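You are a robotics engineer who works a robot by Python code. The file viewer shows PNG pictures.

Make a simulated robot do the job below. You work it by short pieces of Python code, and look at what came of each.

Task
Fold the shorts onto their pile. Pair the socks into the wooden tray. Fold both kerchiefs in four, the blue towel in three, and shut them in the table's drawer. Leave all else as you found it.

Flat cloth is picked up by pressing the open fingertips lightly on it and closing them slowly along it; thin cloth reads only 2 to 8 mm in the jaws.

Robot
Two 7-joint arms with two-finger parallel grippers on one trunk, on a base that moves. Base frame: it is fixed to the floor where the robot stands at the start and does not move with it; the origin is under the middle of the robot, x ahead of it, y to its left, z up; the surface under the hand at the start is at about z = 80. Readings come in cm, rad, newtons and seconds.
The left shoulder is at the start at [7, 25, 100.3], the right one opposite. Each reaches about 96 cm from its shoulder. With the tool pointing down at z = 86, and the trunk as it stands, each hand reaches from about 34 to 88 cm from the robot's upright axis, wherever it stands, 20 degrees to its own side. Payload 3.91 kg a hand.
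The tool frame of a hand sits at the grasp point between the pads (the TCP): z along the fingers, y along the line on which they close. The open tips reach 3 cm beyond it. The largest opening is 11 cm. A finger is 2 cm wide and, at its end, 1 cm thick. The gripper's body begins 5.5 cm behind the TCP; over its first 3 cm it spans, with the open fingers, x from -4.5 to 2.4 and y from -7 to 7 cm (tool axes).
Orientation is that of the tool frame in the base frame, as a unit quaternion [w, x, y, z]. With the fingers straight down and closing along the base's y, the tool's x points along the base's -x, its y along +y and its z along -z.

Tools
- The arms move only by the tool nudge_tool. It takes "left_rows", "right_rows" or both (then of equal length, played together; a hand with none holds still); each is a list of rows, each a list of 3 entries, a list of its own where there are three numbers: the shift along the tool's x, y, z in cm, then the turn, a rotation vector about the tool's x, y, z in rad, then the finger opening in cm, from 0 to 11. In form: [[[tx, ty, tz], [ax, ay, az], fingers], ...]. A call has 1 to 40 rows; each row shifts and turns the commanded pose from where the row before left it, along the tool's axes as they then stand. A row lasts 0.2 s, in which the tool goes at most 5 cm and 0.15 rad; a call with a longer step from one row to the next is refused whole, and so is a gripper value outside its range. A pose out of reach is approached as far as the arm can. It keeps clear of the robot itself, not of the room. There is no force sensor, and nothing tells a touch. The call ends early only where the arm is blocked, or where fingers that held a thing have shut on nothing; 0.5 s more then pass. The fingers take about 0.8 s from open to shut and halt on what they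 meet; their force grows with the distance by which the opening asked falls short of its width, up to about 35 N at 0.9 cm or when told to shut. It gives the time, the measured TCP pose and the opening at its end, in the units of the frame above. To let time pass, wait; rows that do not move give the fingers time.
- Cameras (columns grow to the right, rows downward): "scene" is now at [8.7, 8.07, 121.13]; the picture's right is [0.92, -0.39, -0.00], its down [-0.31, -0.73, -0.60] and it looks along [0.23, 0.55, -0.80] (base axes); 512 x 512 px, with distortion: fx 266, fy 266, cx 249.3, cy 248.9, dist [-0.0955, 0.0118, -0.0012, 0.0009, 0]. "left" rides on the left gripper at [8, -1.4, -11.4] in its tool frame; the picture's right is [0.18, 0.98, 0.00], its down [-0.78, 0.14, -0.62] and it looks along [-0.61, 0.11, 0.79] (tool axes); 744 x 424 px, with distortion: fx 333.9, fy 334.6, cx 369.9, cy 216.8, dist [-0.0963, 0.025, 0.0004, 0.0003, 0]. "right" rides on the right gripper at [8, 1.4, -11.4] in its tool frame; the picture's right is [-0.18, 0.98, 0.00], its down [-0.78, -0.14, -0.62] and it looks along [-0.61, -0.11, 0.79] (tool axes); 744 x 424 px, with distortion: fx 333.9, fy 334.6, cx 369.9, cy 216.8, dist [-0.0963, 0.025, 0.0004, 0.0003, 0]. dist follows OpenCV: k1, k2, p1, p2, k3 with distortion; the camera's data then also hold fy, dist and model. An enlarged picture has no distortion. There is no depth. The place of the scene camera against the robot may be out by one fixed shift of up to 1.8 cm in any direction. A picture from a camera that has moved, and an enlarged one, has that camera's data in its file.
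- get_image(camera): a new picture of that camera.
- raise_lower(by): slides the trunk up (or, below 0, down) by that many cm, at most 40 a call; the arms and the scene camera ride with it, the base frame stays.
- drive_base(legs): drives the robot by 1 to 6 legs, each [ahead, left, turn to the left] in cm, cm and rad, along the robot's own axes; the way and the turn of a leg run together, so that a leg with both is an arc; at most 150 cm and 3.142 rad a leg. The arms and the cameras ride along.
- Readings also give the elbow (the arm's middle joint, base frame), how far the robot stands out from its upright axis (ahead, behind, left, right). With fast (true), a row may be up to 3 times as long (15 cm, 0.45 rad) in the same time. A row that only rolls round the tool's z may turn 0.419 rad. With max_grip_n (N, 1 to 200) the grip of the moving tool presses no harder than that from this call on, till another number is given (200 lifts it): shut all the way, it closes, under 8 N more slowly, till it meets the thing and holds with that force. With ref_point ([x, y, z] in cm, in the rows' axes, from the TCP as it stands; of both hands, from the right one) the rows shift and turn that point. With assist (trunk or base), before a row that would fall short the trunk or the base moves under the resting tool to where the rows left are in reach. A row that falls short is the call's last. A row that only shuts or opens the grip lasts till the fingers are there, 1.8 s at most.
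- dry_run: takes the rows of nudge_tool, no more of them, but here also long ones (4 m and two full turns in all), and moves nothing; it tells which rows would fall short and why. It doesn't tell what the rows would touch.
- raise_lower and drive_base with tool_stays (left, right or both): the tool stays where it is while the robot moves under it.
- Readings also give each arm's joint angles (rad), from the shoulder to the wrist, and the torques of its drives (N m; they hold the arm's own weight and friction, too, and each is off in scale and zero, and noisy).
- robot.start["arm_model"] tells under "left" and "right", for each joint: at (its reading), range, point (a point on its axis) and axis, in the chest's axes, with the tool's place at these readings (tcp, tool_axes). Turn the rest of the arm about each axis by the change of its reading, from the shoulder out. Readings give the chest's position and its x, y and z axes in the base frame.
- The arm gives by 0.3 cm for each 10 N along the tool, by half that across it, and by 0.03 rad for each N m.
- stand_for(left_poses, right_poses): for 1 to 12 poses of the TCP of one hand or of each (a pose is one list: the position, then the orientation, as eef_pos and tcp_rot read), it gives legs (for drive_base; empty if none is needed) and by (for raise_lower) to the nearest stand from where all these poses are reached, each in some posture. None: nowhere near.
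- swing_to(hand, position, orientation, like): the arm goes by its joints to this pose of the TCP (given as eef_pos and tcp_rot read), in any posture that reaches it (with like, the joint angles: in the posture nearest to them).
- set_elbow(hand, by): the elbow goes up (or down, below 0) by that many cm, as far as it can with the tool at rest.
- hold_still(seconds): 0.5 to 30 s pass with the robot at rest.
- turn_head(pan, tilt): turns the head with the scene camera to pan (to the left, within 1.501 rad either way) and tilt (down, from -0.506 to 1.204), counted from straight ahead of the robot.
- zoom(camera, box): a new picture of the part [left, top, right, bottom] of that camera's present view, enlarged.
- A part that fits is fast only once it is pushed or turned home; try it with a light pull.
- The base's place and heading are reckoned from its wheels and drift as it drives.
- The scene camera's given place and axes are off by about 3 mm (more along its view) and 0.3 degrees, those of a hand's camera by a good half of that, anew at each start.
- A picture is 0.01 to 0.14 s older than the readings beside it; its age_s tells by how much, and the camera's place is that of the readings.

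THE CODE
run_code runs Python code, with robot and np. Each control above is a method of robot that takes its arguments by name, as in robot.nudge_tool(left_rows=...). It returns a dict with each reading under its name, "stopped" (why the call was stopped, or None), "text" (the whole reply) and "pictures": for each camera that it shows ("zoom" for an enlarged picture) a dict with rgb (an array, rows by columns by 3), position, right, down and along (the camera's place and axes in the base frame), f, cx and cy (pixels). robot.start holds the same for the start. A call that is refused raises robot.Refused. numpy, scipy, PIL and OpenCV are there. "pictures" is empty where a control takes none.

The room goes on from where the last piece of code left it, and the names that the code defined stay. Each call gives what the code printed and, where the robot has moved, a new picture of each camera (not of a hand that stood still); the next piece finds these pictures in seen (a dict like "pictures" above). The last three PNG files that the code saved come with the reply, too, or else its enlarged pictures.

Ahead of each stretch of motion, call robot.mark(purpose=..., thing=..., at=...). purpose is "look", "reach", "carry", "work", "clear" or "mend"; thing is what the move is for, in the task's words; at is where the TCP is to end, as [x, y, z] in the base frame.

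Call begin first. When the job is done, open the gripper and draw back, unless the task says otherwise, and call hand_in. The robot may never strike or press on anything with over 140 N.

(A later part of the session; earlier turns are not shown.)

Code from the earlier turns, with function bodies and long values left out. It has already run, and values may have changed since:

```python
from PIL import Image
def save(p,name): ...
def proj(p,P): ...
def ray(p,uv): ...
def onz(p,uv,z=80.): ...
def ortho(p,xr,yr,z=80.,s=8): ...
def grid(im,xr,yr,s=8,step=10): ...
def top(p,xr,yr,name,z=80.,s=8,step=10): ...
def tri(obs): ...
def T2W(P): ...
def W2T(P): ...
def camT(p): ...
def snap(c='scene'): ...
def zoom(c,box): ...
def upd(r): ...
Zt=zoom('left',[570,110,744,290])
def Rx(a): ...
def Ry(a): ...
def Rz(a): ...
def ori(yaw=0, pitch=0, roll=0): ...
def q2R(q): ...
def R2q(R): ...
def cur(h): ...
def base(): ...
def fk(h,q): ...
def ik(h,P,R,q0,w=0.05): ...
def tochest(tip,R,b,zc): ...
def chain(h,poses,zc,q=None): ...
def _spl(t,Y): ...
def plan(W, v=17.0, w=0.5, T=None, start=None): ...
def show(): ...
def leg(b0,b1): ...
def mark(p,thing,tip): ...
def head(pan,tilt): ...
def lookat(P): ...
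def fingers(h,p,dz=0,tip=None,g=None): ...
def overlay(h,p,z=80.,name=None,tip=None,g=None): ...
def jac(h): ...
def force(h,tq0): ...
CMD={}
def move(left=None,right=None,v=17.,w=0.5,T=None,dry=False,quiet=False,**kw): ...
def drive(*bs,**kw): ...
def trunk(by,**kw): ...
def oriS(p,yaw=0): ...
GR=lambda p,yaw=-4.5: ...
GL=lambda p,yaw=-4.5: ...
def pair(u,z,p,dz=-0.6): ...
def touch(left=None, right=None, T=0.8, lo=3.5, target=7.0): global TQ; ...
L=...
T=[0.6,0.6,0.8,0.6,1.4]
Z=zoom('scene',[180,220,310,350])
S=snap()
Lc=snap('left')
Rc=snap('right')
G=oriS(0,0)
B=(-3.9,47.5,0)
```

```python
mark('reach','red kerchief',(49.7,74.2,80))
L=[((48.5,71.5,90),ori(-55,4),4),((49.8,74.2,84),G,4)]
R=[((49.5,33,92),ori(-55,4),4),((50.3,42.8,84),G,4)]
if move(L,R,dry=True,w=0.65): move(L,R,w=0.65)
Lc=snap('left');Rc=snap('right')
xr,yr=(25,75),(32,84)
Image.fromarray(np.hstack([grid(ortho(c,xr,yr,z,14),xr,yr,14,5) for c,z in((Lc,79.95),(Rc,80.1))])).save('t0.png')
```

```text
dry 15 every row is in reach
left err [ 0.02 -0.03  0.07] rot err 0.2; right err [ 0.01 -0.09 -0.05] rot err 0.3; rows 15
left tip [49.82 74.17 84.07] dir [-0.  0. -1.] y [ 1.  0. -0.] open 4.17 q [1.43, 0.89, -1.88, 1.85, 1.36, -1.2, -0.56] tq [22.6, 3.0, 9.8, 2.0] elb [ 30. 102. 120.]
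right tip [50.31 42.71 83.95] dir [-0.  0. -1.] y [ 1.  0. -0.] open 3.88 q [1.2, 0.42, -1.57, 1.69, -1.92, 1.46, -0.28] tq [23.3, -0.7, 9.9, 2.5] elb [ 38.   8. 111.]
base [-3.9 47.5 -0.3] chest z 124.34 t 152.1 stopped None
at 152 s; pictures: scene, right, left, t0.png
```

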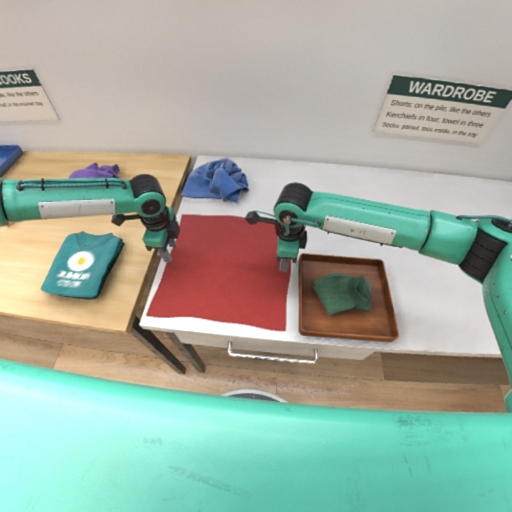

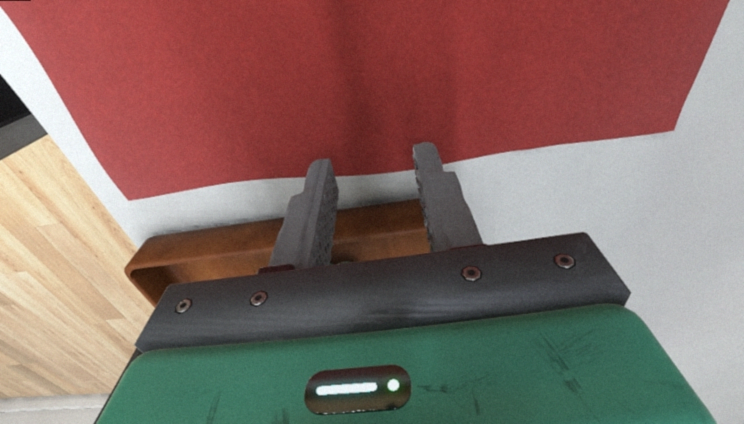

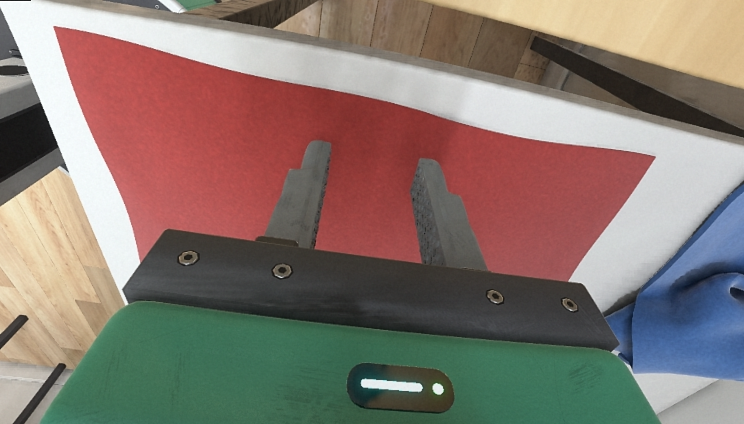

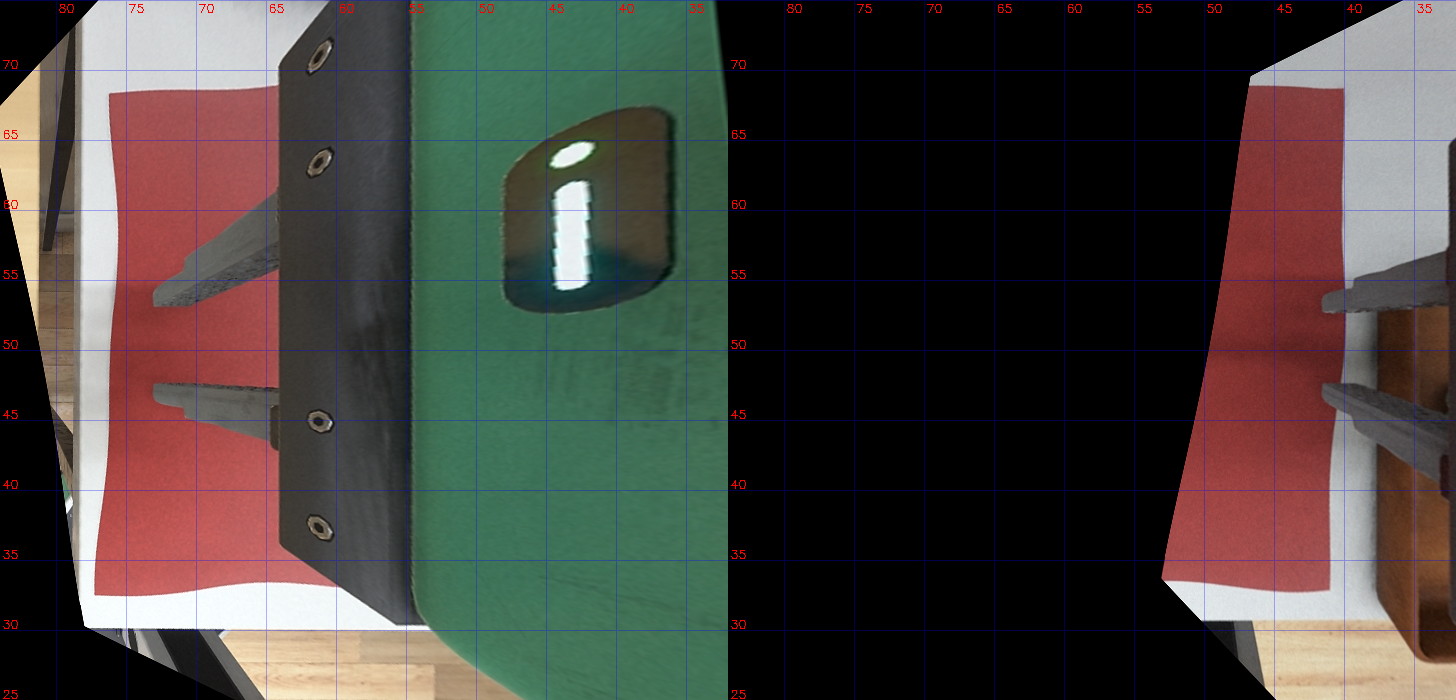

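```python
def pinch(left=None,right=None,T=1.6,target=6.,shift=None,Td=0.8):
    F,E=touch(left,right,T=Td)
    W={}
    for h,w in(('left',left),('right',right)):
        if w is None: continue
        f=0.5*F[h]+0.5*E[h]/0.035
        dz=float(np.clip((target-f)*0.04,-0.2,0.3)); dz=0 if abs(dz)<0.07 else dz
        p=np.asarray(w[0],float)-[0,0,dz]; s=np.zeros(3) if not shift or h not in shift else np.asarray(shift[h],float)
        W[h]=[(p,w[1],w[2]),(p+s,w[1],0),(None,None,0)]
    move(**W,T=[0.2,T,0.4]); print('F',[round(force(h,TQ[h]),1) for h in TQ])
pinch(((50.55,74.5,79.75),G,4.1),((50.5,41.9,79.9),G,4.0))
```

```text
touch F {'left': 5.0, 'right': 6.9} z {'left': np.float64(80.04), 'right': np.float64(80.24)} give {'left': np.float64(0.29), 'right': np.float64(0.34)}
left err [-0.   -0.07  0.29] rot err 0.3; right err [ 0.07 -0.06  0.25] rot err 0.4; rows 11
left tip [50.55 74.43 80.04] dir [ 0. -0. -1.] y [1. 0. 0.] open 0.21 q [1.36, 0.86, -1.88, 1.76, 1.32, -1.14, -0.58] tq [20.7, 3.8, 8.0, 1.3] elb [ 30. 101. 118.]
right tip [50.57 41.84 80.24] dir [ 0.  0. -1.] y [1. 0. 0.] open 0.17 q [1.16, 0.42, -1.6, 1.64, -1.97, 1.4, -0.31] tq [18.9, 0.5, 7.9, 2.6] elb [ 37.   8. 109.]
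base [-3.9 47.5 -0.3] chest z 124.36 t 161.6 stopped None
F [4.3, 7.7]
at 162 s; pictures: scene, right, left
```

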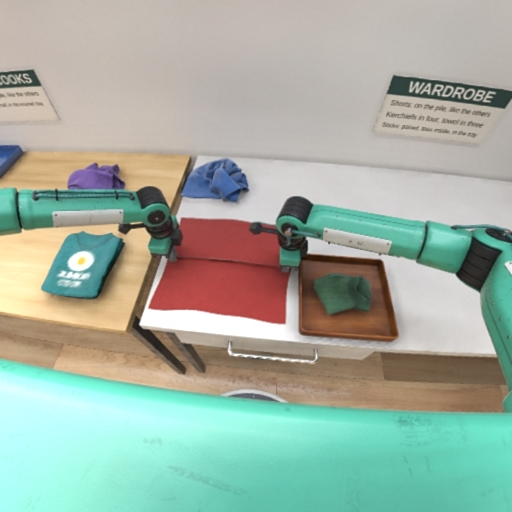

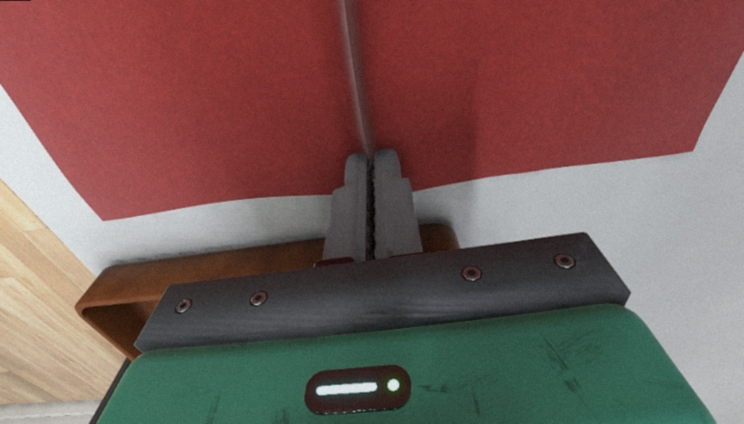

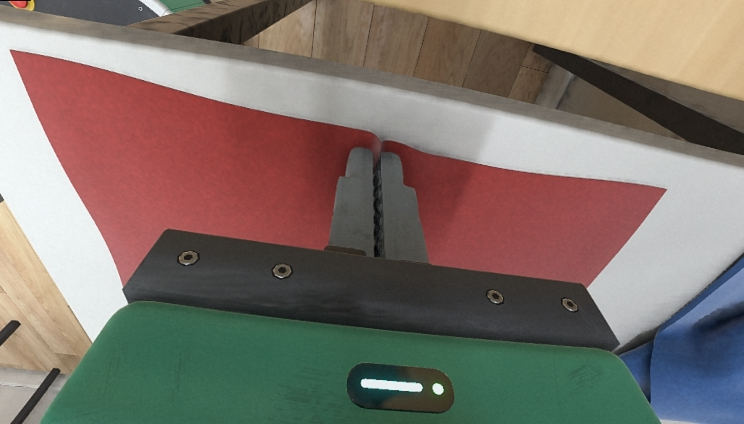

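```python
mark('work','red kerchief',(35,74.6,98))
L=[((48.5,74.55,88),G,0),((43,74.6,96.5),oriS(3),0),((35,74.6,98.3),oriS(4),0)]
R=[((48.5,41.85,88.1),G,0),((43,41.8,96.6),oriS(3),0),((35,41.8,98.4),oriS(4),0)]
if move(L,R,dry=True,v=12): move(L,R,v=12)
```

```text
dry 12 every row is in reach
left err [-0.06 -0.05  0.03] rot err 0.2; right err [-0.03 -0.    0.02] rot err 0.3; rows 12
left tip [34.94 74.55 98.33] dir [ 0.07 -0.   -1.  ] y [1.   0.   0.07] open 0.21 q [1.65, 1.19, -1.8, 2.44, 1.4, -1.42, -0.3] tq [14.6, 0.5, 8.2, 0.9] elb [ 20. 109. 125.]
right tip [34.97 41.8  98.42] dir [ 0.07  0.   -1.  ] y [ 1.   -0.    0.07] open 0.17 q [1.35, 0.49, -1.48, 2.28, -1.8, 1.69, 0.19] tq [19.5, -0.3, 10.6, 0.8] elb [ 38.   5. 117.]
base [-3.9 47.5 -0.3] chest z 124.38 t 164.8 stopped None
at 165 s; pictures: scene, right, left
```

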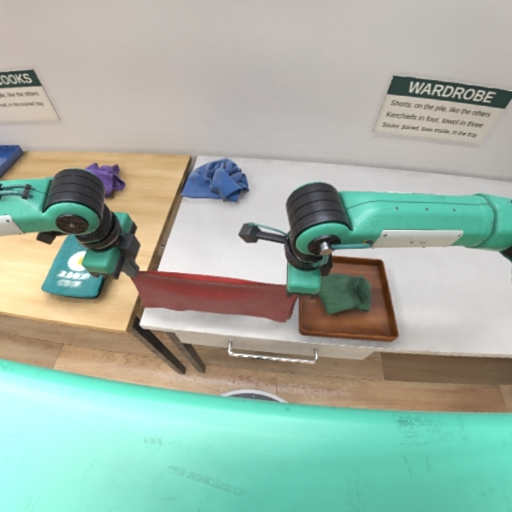

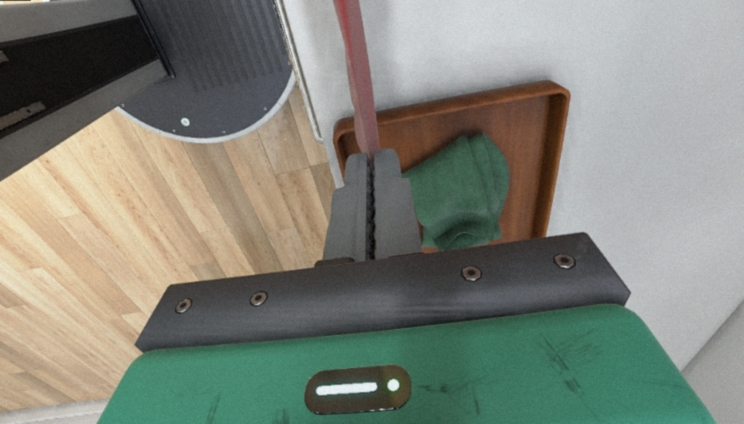

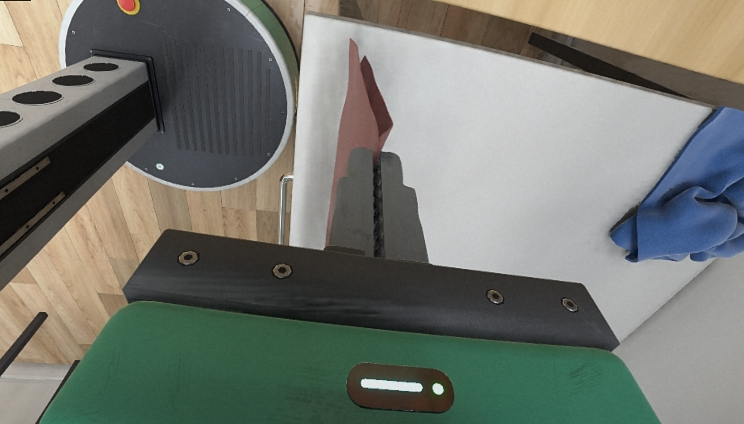

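```python
Lc=snap('left');Rc=snap('right')
print('column foot',tri([(Lc,(162,131)),(Rc,(173,77))]),base())
def two(u,z,p): return ((u,74.6,z),oriS(p),0),((u,41.8,z+0.15),oriS(p),0)
W=[two(36.5,95.5,0),two(43,90.5,-10),two(49.5,84.8,-20),two(53.5,81.6,-28),two(55,81.1,-30)]
L=[w[0] for w in W];R=[w[1] for w in W]
mark('work','red kerchief',(55,74.6,81))
if move(L,R,dry=True,v=9): move(L,R,v=9)
Z=zoom('scene',[140,200,310,350]);top(Z,(26,66),(34,82),'t0.png',80.2,16,5);
```

```text
column foot (array([-10.12592715,  37.89711746,  26.72404687]), [array([ 1.3, -0.2]), array([-1.2,  0.5])]) [-3.9291329  47.46927021 -0.2864789 ]
dry 16 every row is in reach
left err [-0.05 -0.11  0.06] rot err 0.2; right err [-0.01 -0.02  0.01] rot err 0.2; rows 16
left tip [54.95 74.49 81.16] dir [-0.5   0.   -0.87] y [ 0.87  0.   -0.5 ] open 0.21 q [1.34, 0.57, -1.83, 1.16, 1.83, -1.58, -1.01] tq [28.5, 3.6, 8.3, 0.5] elb [ 37.  92. 116.]
right tip [54.99 41.78 81.26] dir [-0.5   0.   -0.87] y [ 0.87 -0.   -0.5 ] open 0.17 q [1.18, 0.2, -1.52, 1.0, -1.51, 1.7, -0.76] tq [27.4, -0.7, 8.8, 1.6] elb [ 40.  17. 110.]
base [-3.9 47.5 -0.3] chest z 124.43 t 170.4 stopped None
at 170 s; pictures: scene, right, left, t0.png
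```

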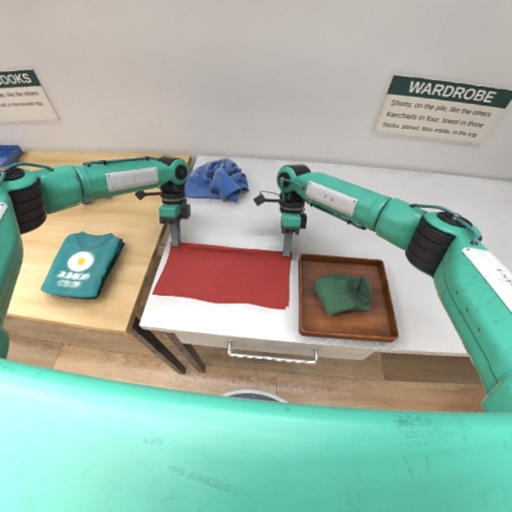

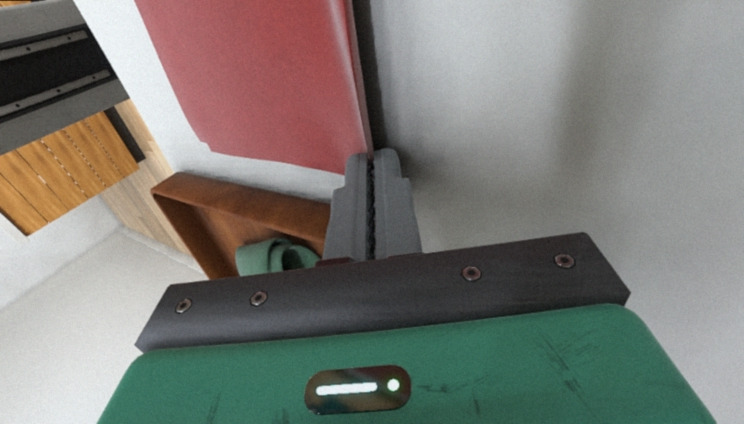

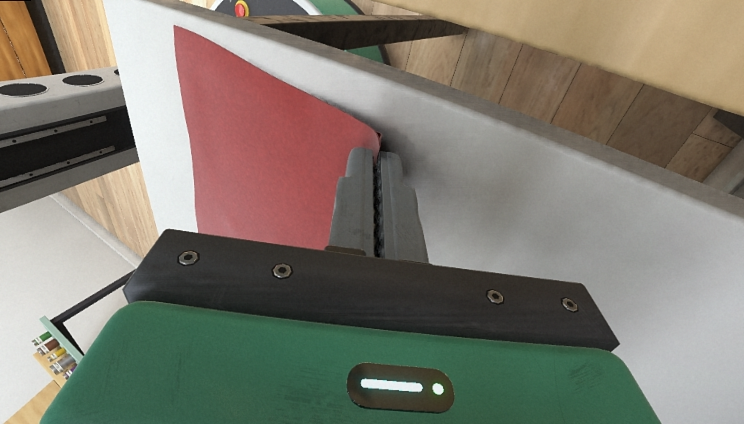

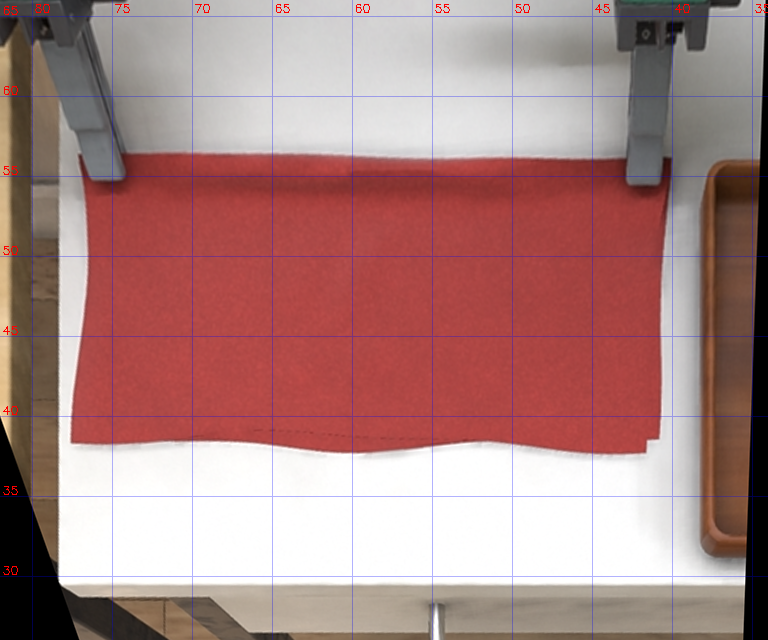

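```python
mark('clear','red kerchief',(60,74.6,90))
pl=CMD['left'][0];pr=CMD['right'][0]
L=[(pl+[0.1,0,0.15],oriS(-30),1.6),(pl+[2.2,0,2.6],oriS(-27),2),((62,74.6,91),ori(-70,-5),3.5)]
R=[(pr+[0.1,0,0.15],oriS(-30),1.6),(pr+[2.2,0,2.6],oriS(-27),2),((58,33,93),ori(-70,-5),3.5)]
T=[0.5,0.5,1.1]
if move(L,R,dry=True,T=T): move(L,R,T=T)
Z=zoom('scene',[170,140,270,240]);save(Z,'a.png');top(Z,(68,104),(50,86),'t0.png',80.5,20,5);Zt1=Z
```

```text
dry 11 every row is in reach
left err [-0.04 -0.11  0.08] rot err 0.2; right err [ 0.05 -0.12  0.  ] rot err 0.2; rows 11
left tip [61.96 74.49 91.08] dir [-0.03  0.08 -1.  ] y [ 0.94  0.34 -0.  ] open 3.5 q [1.56, 0.69, -1.85, 1.46, 1.55, -1.36, -0.43] tq [26.9, 0.6, 10.5, -0.2] elb [ 35.  96. 124.]
right tip [58.05 32.88 93.  ] dir [-0.03  0.08 -1.  ] y [ 0.94  0.34 -0.  ] open 3.5 q [1.32, 0.6, -1.45, 1.6, -1.71, 1.49, -0.94] tq [24.2, -0.7, 11.1, 0.3] elb [ 36.   1. 116.]
base [-3.9 47.5 -0.3] chest z 124.57 t 173.4 stopped None
at 173 s; pictures: scene, right, left, a.png, t0.png
```

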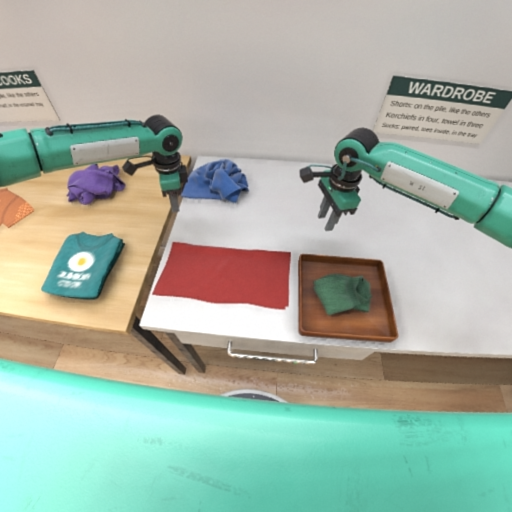

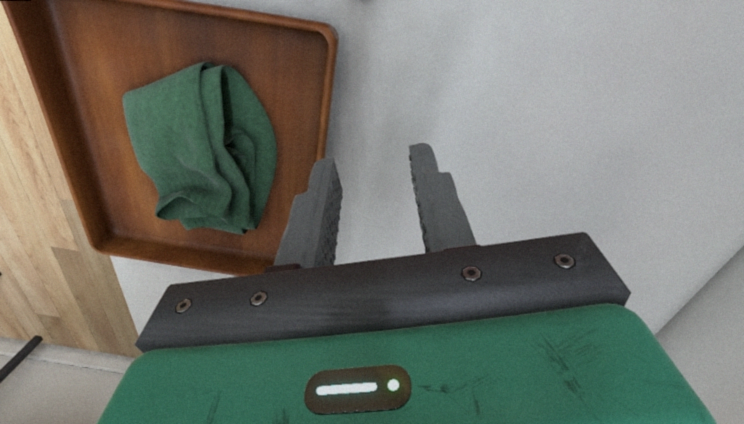

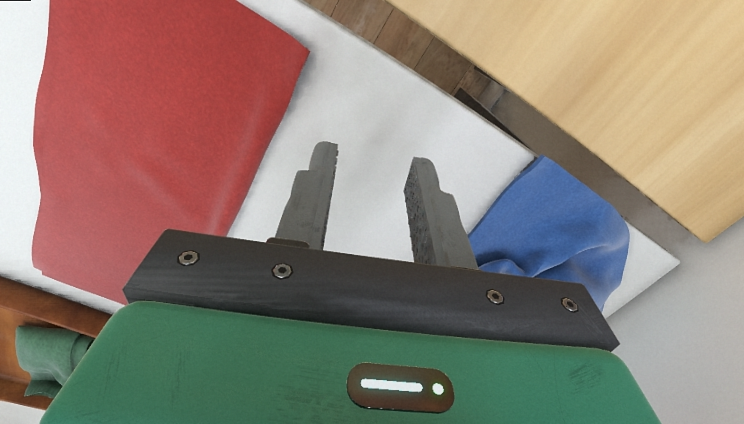

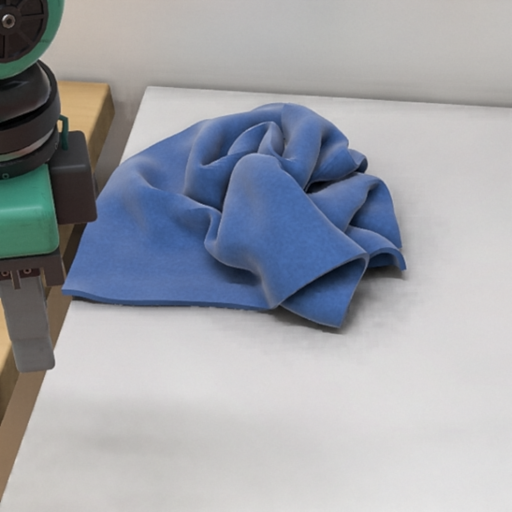

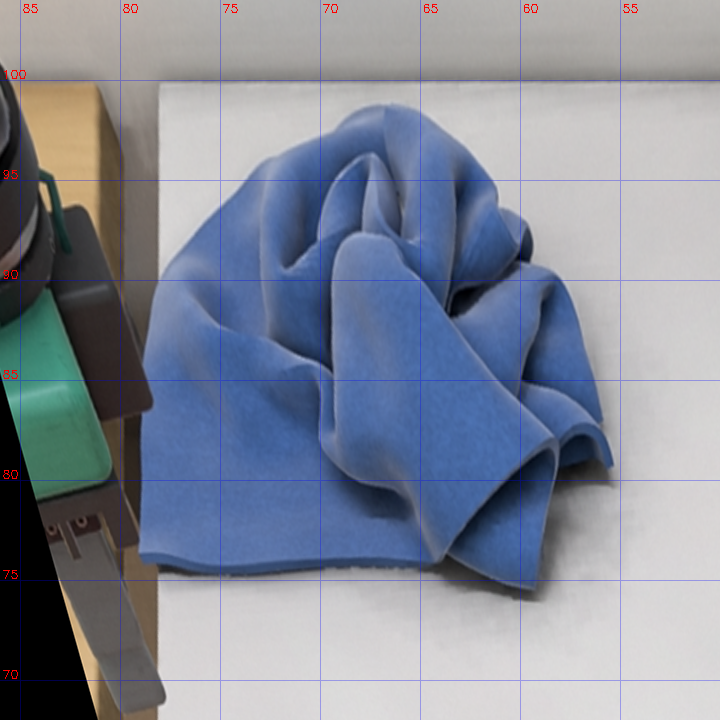

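```python
mark('reach','blue towel',(76,75,91))
drive((10,47.5,0))
Z=zoom('scene',[140,150,260,270]);save(Z,'a.png');Zt2=Z
```

```text
left tip [75.22 74.91 91.1 ] dir [-0.03  0.08 -1.  ] y [ 0.94  0.35 -0.  ] open 3.5 q [1.56, 0.69, -1.85, 1.46, 1.56, -1.36, -0.44] tq [27.7, 1.4, 10.2, 0.3] elb [ 49.  97. 124.]
right tip [71.44 33.32 93.04] dir [-0.03  0.08 -1.  ] y [ 0.94  0.34 -0.  ] open 3.5 q [1.32, 0.6, -1.46, 1.6, -1.71, 1.5, -0.93] tq [24.9, 1.0, 11.8, 1.6] elb [ 50.   2. 116.]
base [ 9.7 47.3  0.3] chest z 124.58 t 175.5 stopped None
at 175 s; pictures: scene, right, left, a.png
```

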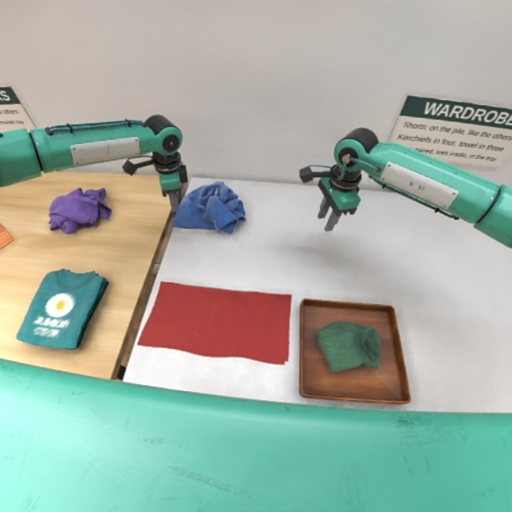

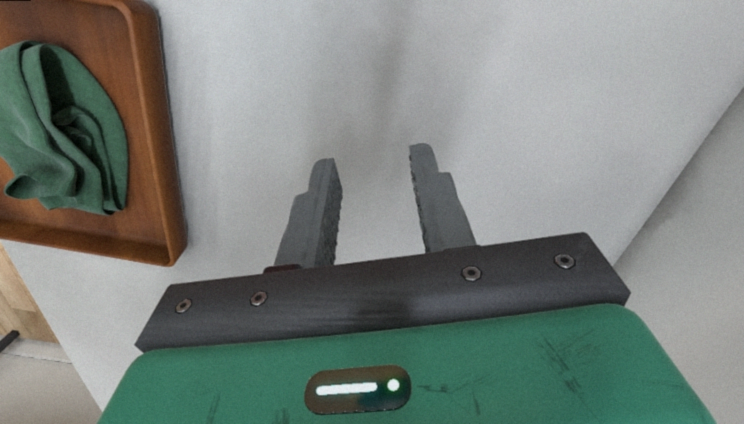

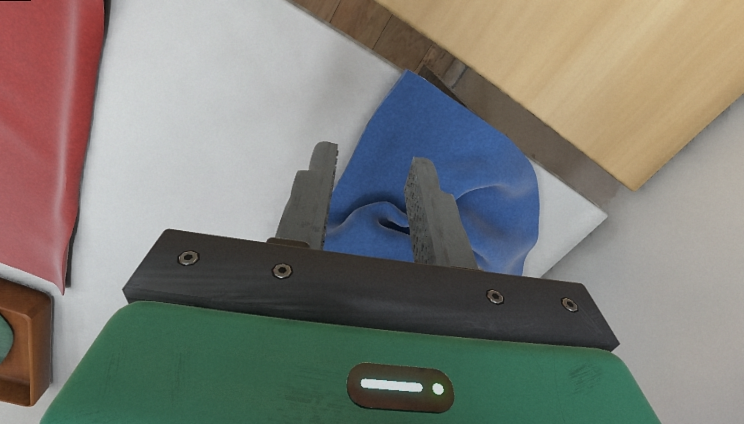

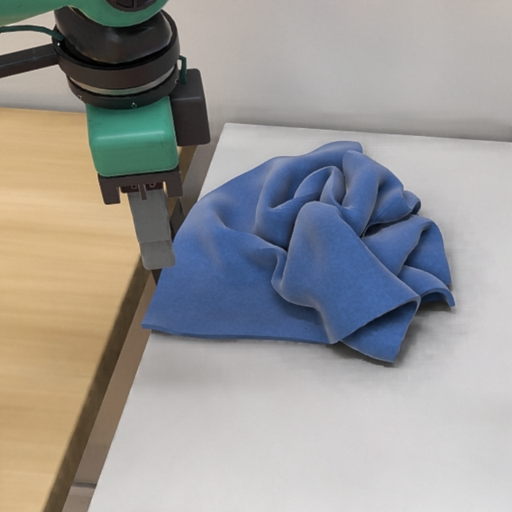

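```python
Lc=snap('left');print(onz(Lc,[(407,69)],80.3))
L=[((77,76.3,84.5),oriS(5),4.5)]
R=[((69,55,88),ori(25,20),4.5)]
mark('reach','blue towel',(77,76.3,80.3))
if move(L,R,dry=True,w=0.65): move(L,R,w=0.65)
```

```text
[[76.31311067 78.7821739  80.3       ]]
dry 18 every row is in reach
left err [-0.01  0.06 -0.05] rot err 0.3; right err [ 0.04  0.08 -0.03] rot err 0.2; rows 18
left tip [76.99 76.36 84.45] dir [ 0.08  0.   -1.  ] y [1.   0.   0.08] open 4.41 q [1.44, 0.72, -1.84, 1.42, 1.46, -1.14, -0.82] tq [26.8, 2.4, 10.2, 0.6] elb [ 47.  98. 120.]
right tip [69.04 55.08 87.97] dir [ 0.31  0.14 -0.94] y [-0.42  0.91 -0.  ] open 4.41 q [1.37, 0.21, -1.74, 1.62, -2.11, 1.2, -2.04] tq [24.4, -2.0, 11.7, 0.1] elb [ 55.  16. 116.]
base [ 9.7 47.3  0.3] chest z 124.6 t 179.5 stopped None
at 179 s; pictures: scene, right, left
```

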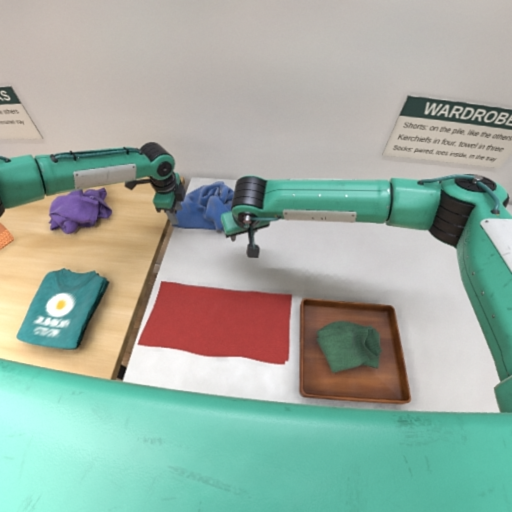

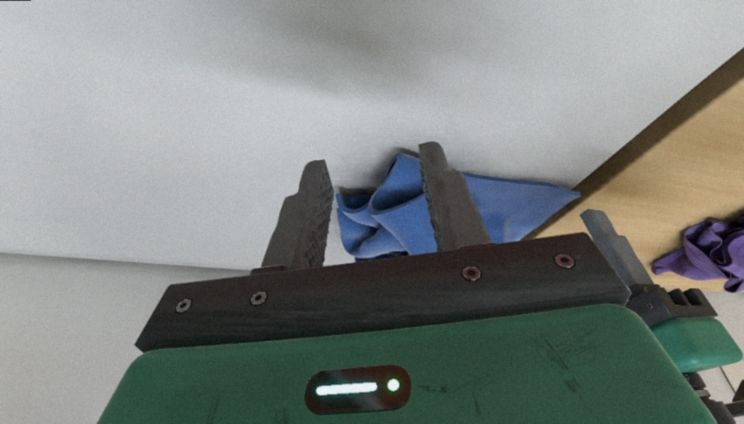

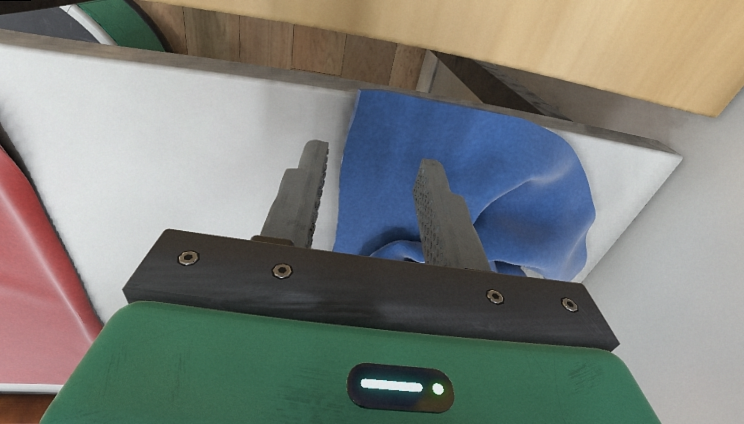

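```python
ZR=zoom('right',[310,130,530,270])
Image.fromarray(np.asarray(ZR['rgb']).astype(np.uint8)[::-1,::-1]).save('a.png')
Image.fromarray(np.asarray(Zt['rgb']).astype(np.uint8)[::-1,::-1]).crop((0,40,440,360)).resize((1100,800),Image.BICUBIC).save('b.png')
Image.fromarray(np.asarray(Zt1['rgb']).astype(np.uint8)).crop((170,130,430,350)).resize((1040,880),Image.BICUBIC).save('c.png')
```

```text
at 179 s; pictures: a.png, b.png, c.png
```

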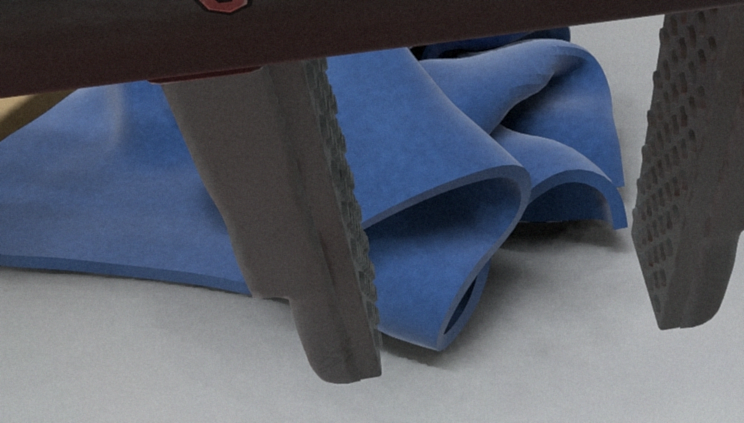

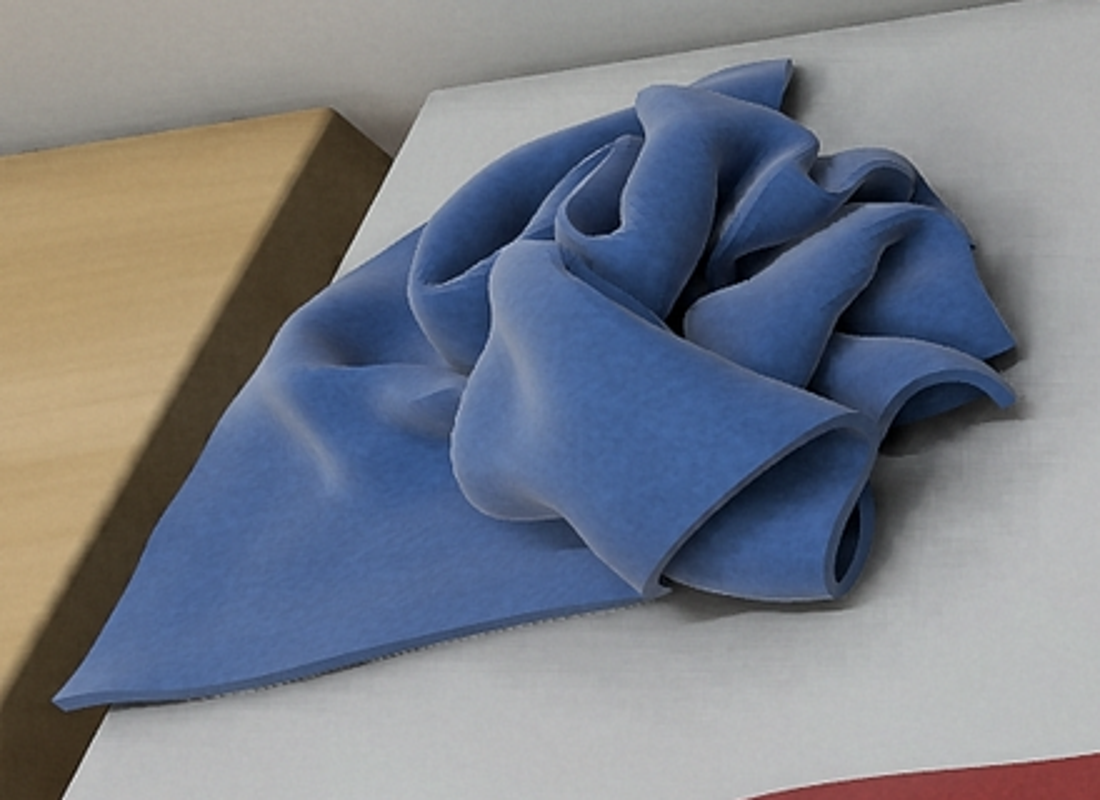

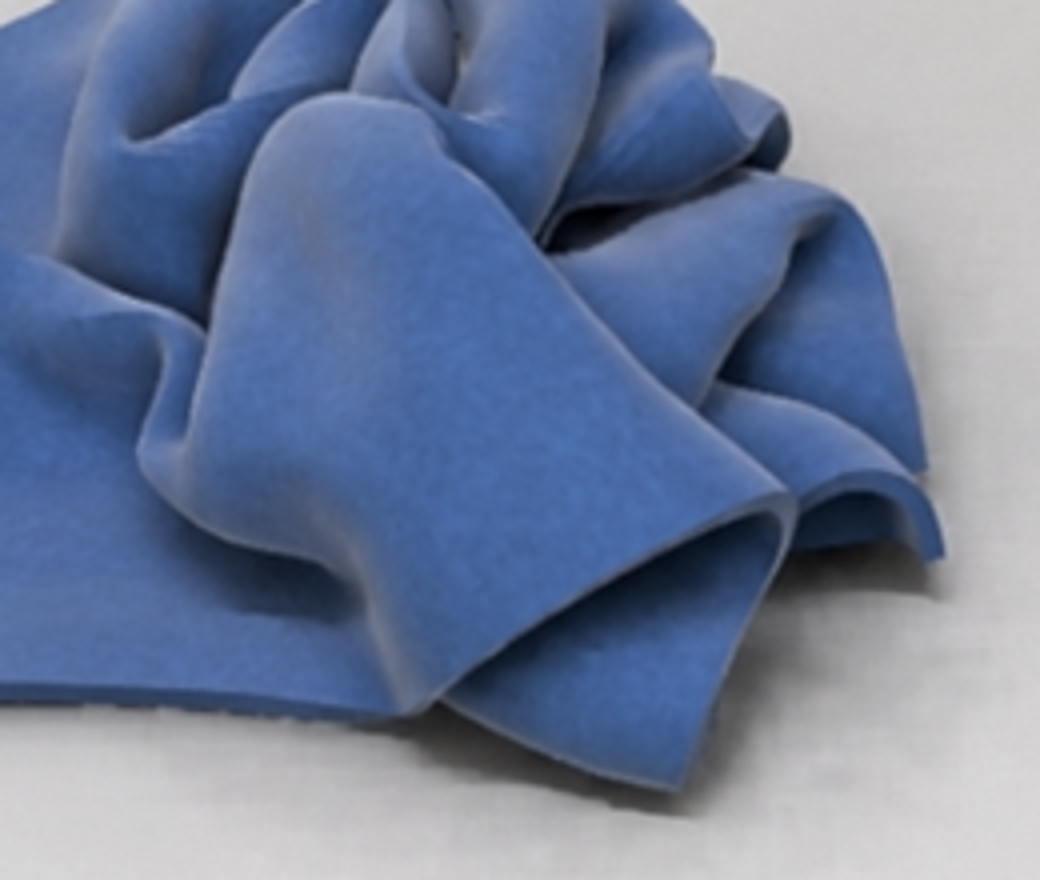

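```python
fl=lambda x,y:(743-x,423-y)
for n,a,b in(('B',(626,228),(454,305)),('arch top',(583,171),(441,288)),('loop top',(522,168),(418,296)),('tight loop',(440,350),(394,363)),('B2',(623,187),(452,287)),('arch root',(500,126),(404,264))):
    print(n,tri([(ZR,fl(*a)),(Zt2,b)]))
Image.fromarray(np.asarray(Zt2['rgb']).astype(np.uint8)).crop((320,190,480,380)).resize((800,950),Image.BICUBIC).save('c.png')
```

```text
B (array([78.03038099, 55.02816616, 83.19743241]), [array([ 2.2, -0.4]), array([ 0.7, -0.2])])
arch top (array([78.06942601, 56.06324369, 84.87239835]), [array([-1.2,  0.3]), array([-0.4,  0.1])])
loop top (array([76.41699789, 57.35922178, 85.7882862 ]), [array([ 5.5, -2.4]), array([ 1.8, -0.9])])
tight loop (array([73.01724803, 58.74078696, 82.43348833]), [array([  9.3, -10.6]), array([ 2.6, -3.6])])
B2 (array([79.57653364, 55.3695284 , 83.44705794]), [array([ 1.3, -0.3]), array([ 0.5, -0.1])])
arch root (array([80.61759655, 59.13528397, 84.43858744]), [array([ 0.5, -0.3]), array([ 0.2, -0.1])])
at 179 s; pictures: c.png
```

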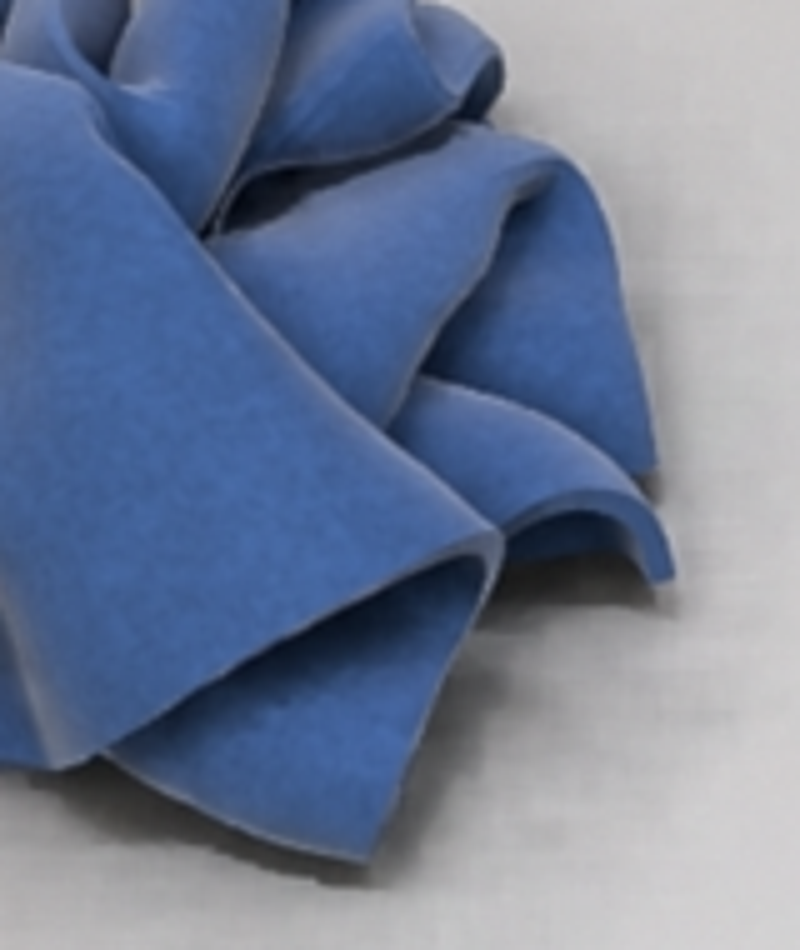

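```python
print([onz(ZR,[fl(626,228)],z)[0].round(1) for z in(80.5,81,82)])
GB=ori(-5,10)
R=[((80,55,87.2),GB,3.6)]
if move(None,R,dry=True): move(None,R)
ZR2=zoom('right',[280,30,500,170])
Image.fromarray(np.asarray(ZR2['rgb']).astype(np.uint8)[::-1,::-1]).save('a.png')
```

```text
[array([81.7, 55.6, 80.5]), array([81. , 55.5, 81. ]), array([79.7, 55.3, 82. ])]
dry 6 every row is in reach
right err [ 0.02  0.06 -0.08] rot err 0.2; rows 6
left tip [76.99 76.35 84.46] dir [ 0.08  0.   -1.  ] y [1.   0.   0.08] open 4.41 q [1.44, 0.72, -1.84, 1.42, 1.46, -1.14, -0.82] tq [26.5, 2.0, 10.1, 0.4] elb [ 47.  98. 120.]
right tip [80.02 55.06 87.12] dir [ 0.17 -0.01 -0.98] y [0.08 1.   0.  ] open 3.53 q [1.35, -0.0, -1.64, 1.02, -1.89, 1.32, -1.98] tq [28.5, -2.0, 9.6, 0.7] elb [ 56.  25. 116.]
base [ 9.7 47.3  0.3] chest z 124.6 t 181.2 stopped None
at 181 s; pictures: scene, right, a.png
```

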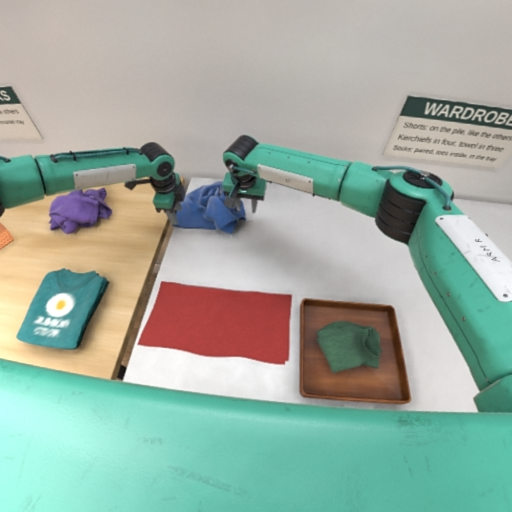

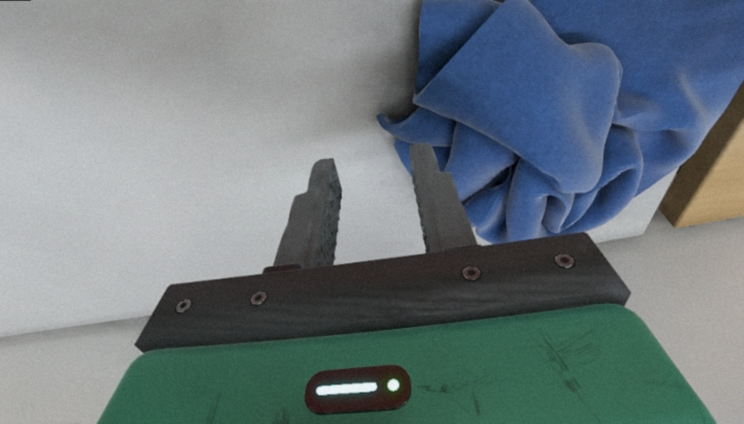

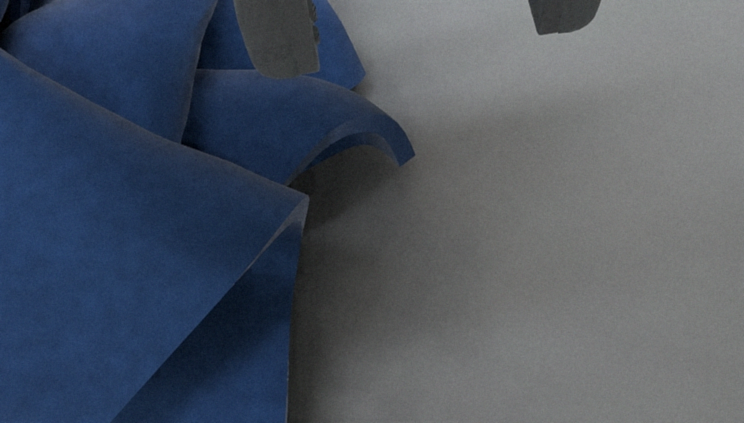

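```python
pts={}
for n,a,b in(('B',(626,228),(414,155)),('arch top',(583,171),(356,118)),('loop top',(522,168),(307,195)),('B2',(623,187),(366,76)),('arch root',(500,126),(197,69)),('arch left',(531,190),(290,183))):
    pts[n]=tri([(ZR,fl(*a)),(ZR2,fl(*b))]);print(n,pts[n][0].round(2),pts[n][1])
Rc=snap('right');xr,yr=(72,90),(49,66)
Image.fromarray(np.hstack([grid(ortho(Rc,xr,yr,z,36),xr,yr,36,1) for z in(81,82.5)])).save('t0.png')
```

```text
B [81.07 55.44 81.02] [array([-2.8,  1.2]), array([ 3. , -3.1])]
arch top [80.98 56.64 83.02] [array([-4.8,  2.1]), array([ 5.6, -5.6])]
loop top [78.82 57.83 84.34] [array([-4.8,  1.7]), array([ 6.1, -5.7])]
B2 [83.59 56.01 80.78] [array([-2.4,  1.1]), array([ 2.6, -2.6])]
arch root [83.05 59.73 83.07] [array([-6.3,  2.2]), array([ 8. , -6.9])]
arch left [80.18 58.1  82.66] [array([-2.4,  0.8]), array([ 3. , -2.7])]
at 181 s; pictures: t0.png
```

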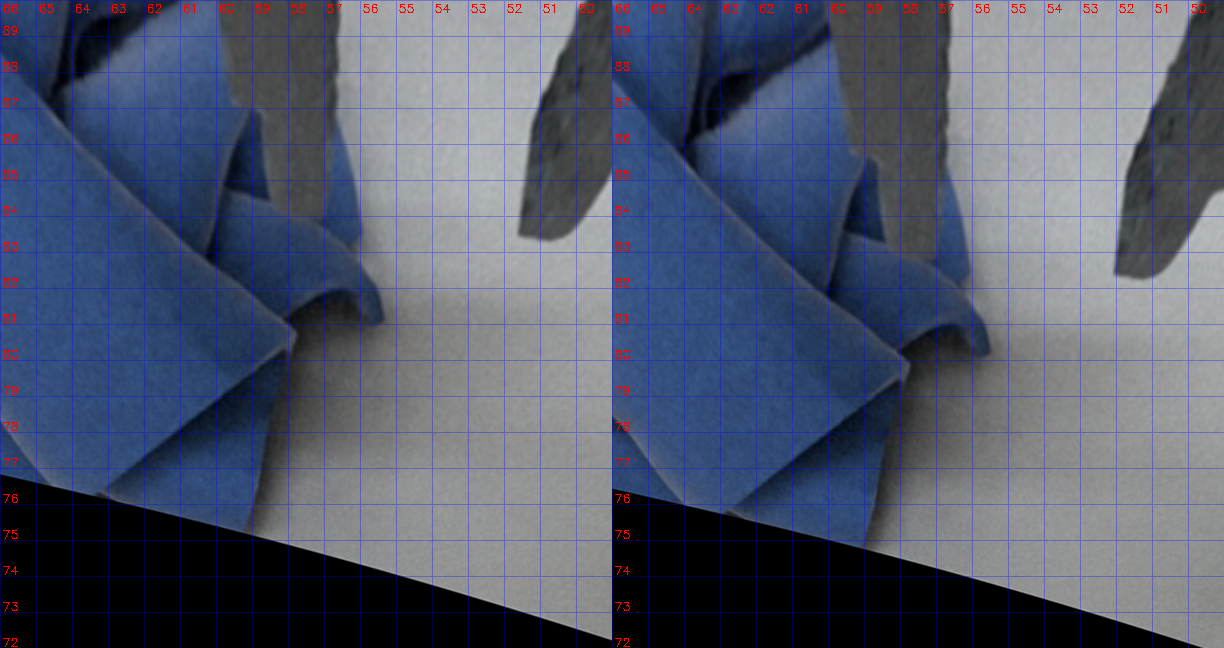

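```python
GB=ori(0,10,3)
GA=oriS(3)
move([((78.6,76.4,83),GA,4.5)],[((81.4,55.4,85.2),GB,4.2)],T=[0.5],quiet=True)
pinch(((78.7,76.4,80.1),GA,4.5),((81.6,55.5,80.3),GB,4.2),shift={'left':(1.5,0,0),'right':(0,1.4,0)},Td=1.1)
ZR2=zoom('right',[270,70,490,210])
Image.fromarray(np.asarray(ZR2['rgb']).astype(np.uint8)[::-1,::-1]).save('a.png')
```

```text
touch F {'left': 5.3, 'right': 8.5} z {'left': np.float64(80.33), 'right': np.float64(80.68)} give {'left': np.float64(0.23), 'right': np.float64(0.38)}
left err [0.01 0.02 0.17] rot err 0.4; right err [ 0.1  -0.03  0.33] rot err 0.5; rows 11
left tip [80.21 76.42 80.27] dir [ 0.05 -0.   -1.  ] y [ 1.   -0.01  0.05] open 0.42 q [1.37, 0.61, -1.83, 1.18, 1.52, -1.11, -0.96] tq [26.4, 2.8, 8.1, -0.1] elb [ 50.  94. 117.]
right tip [81.7  56.87 80.77] dir [ 0.18  0.05 -0.98] y [0.   1.   0.05] open 0.84 q [1.26, -0.09, -1.66, 0.8, -1.89, 1.17, -2.17] tq [21.8, -4.9, 5.5, 1.6] elb [ 54.  28. 112.]
base [ 9.7 47.3  0.3] chest z 124.6 t 192.1 stopped None
F [2.3, 9.6]
at 192 s; pictures: scene, right, left, a.png
```

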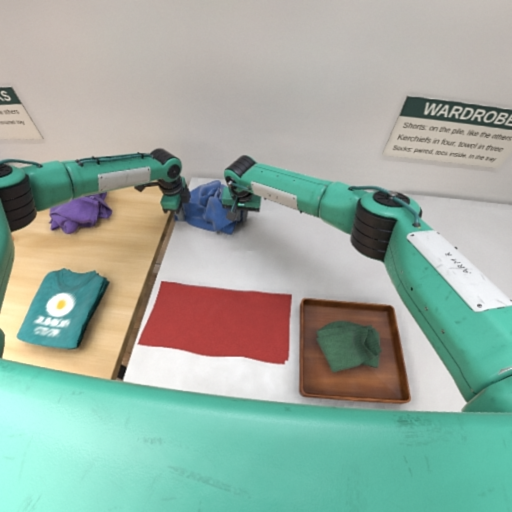

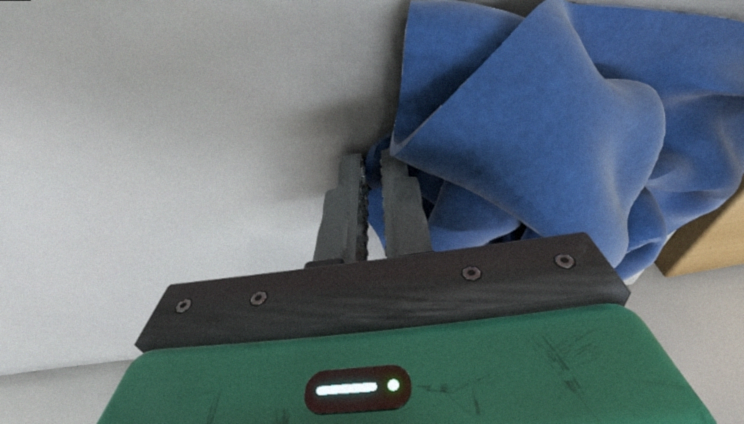

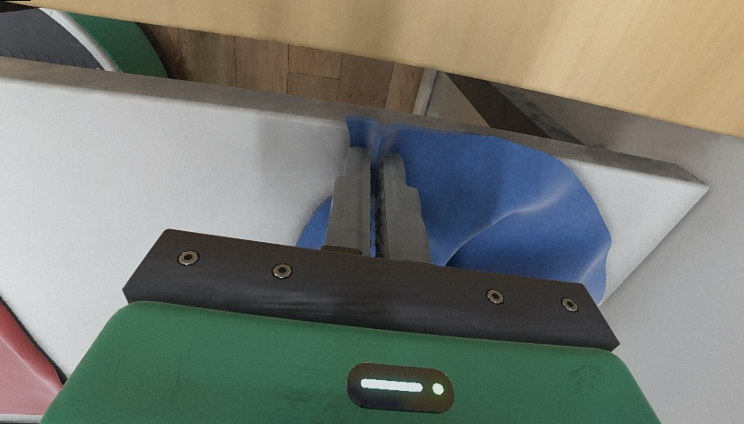

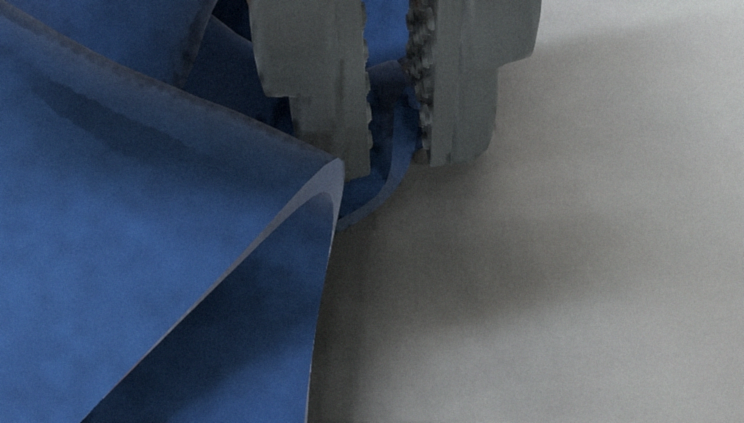

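```python
mark('work','blue towel',(78,76,103))
L=[((79.5,76.4,88),oriS(5),0),((77,75,104),oriS(15),0)]
R=[((81,54,88),ori(0,10,3),0),((77,44,104),ori(0,15,10),0)]
if move(L,R,dry=True,v=12): move(L,R,v=12)
Z=zoom('scene',[120,90,330,300]);save(Z,'a.png')
```

```text
dry 12 every row is in reach
left err [ 0.09  0.06 -0.05] rot err 0.1; right err [ 0.1   0.09 -0.05] rot err 0.3; rows 12
left tip [ 77.09  75.06 103.95] dir [ 0.26  0.   -0.97] y [0.97 0.   0.26] open 0.42 q [1.72, 0.83, -1.76, 1.68, 1.46, -1.31, -0.7] tq [25.5, -0.9, 11.2, -0.5] elb [ 44. 101. 129.]
right tip [ 77.1   44.09 103.95] dir [ 0.26  0.16 -0.95] y [-0.    0.99  0.17] open 0.32 q [1.51, 0.44, -1.48, 1.58, -1.8, 1.38, -1.96] tq [25.2, -0.8, 11.2, -0.7] elb [ 54.   8. 123.]
base [ 9.7 47.3  0.3] chest z 124.61 t 195.0 stopped None
at 196 s; pictures: scene, right, left, a.png
```

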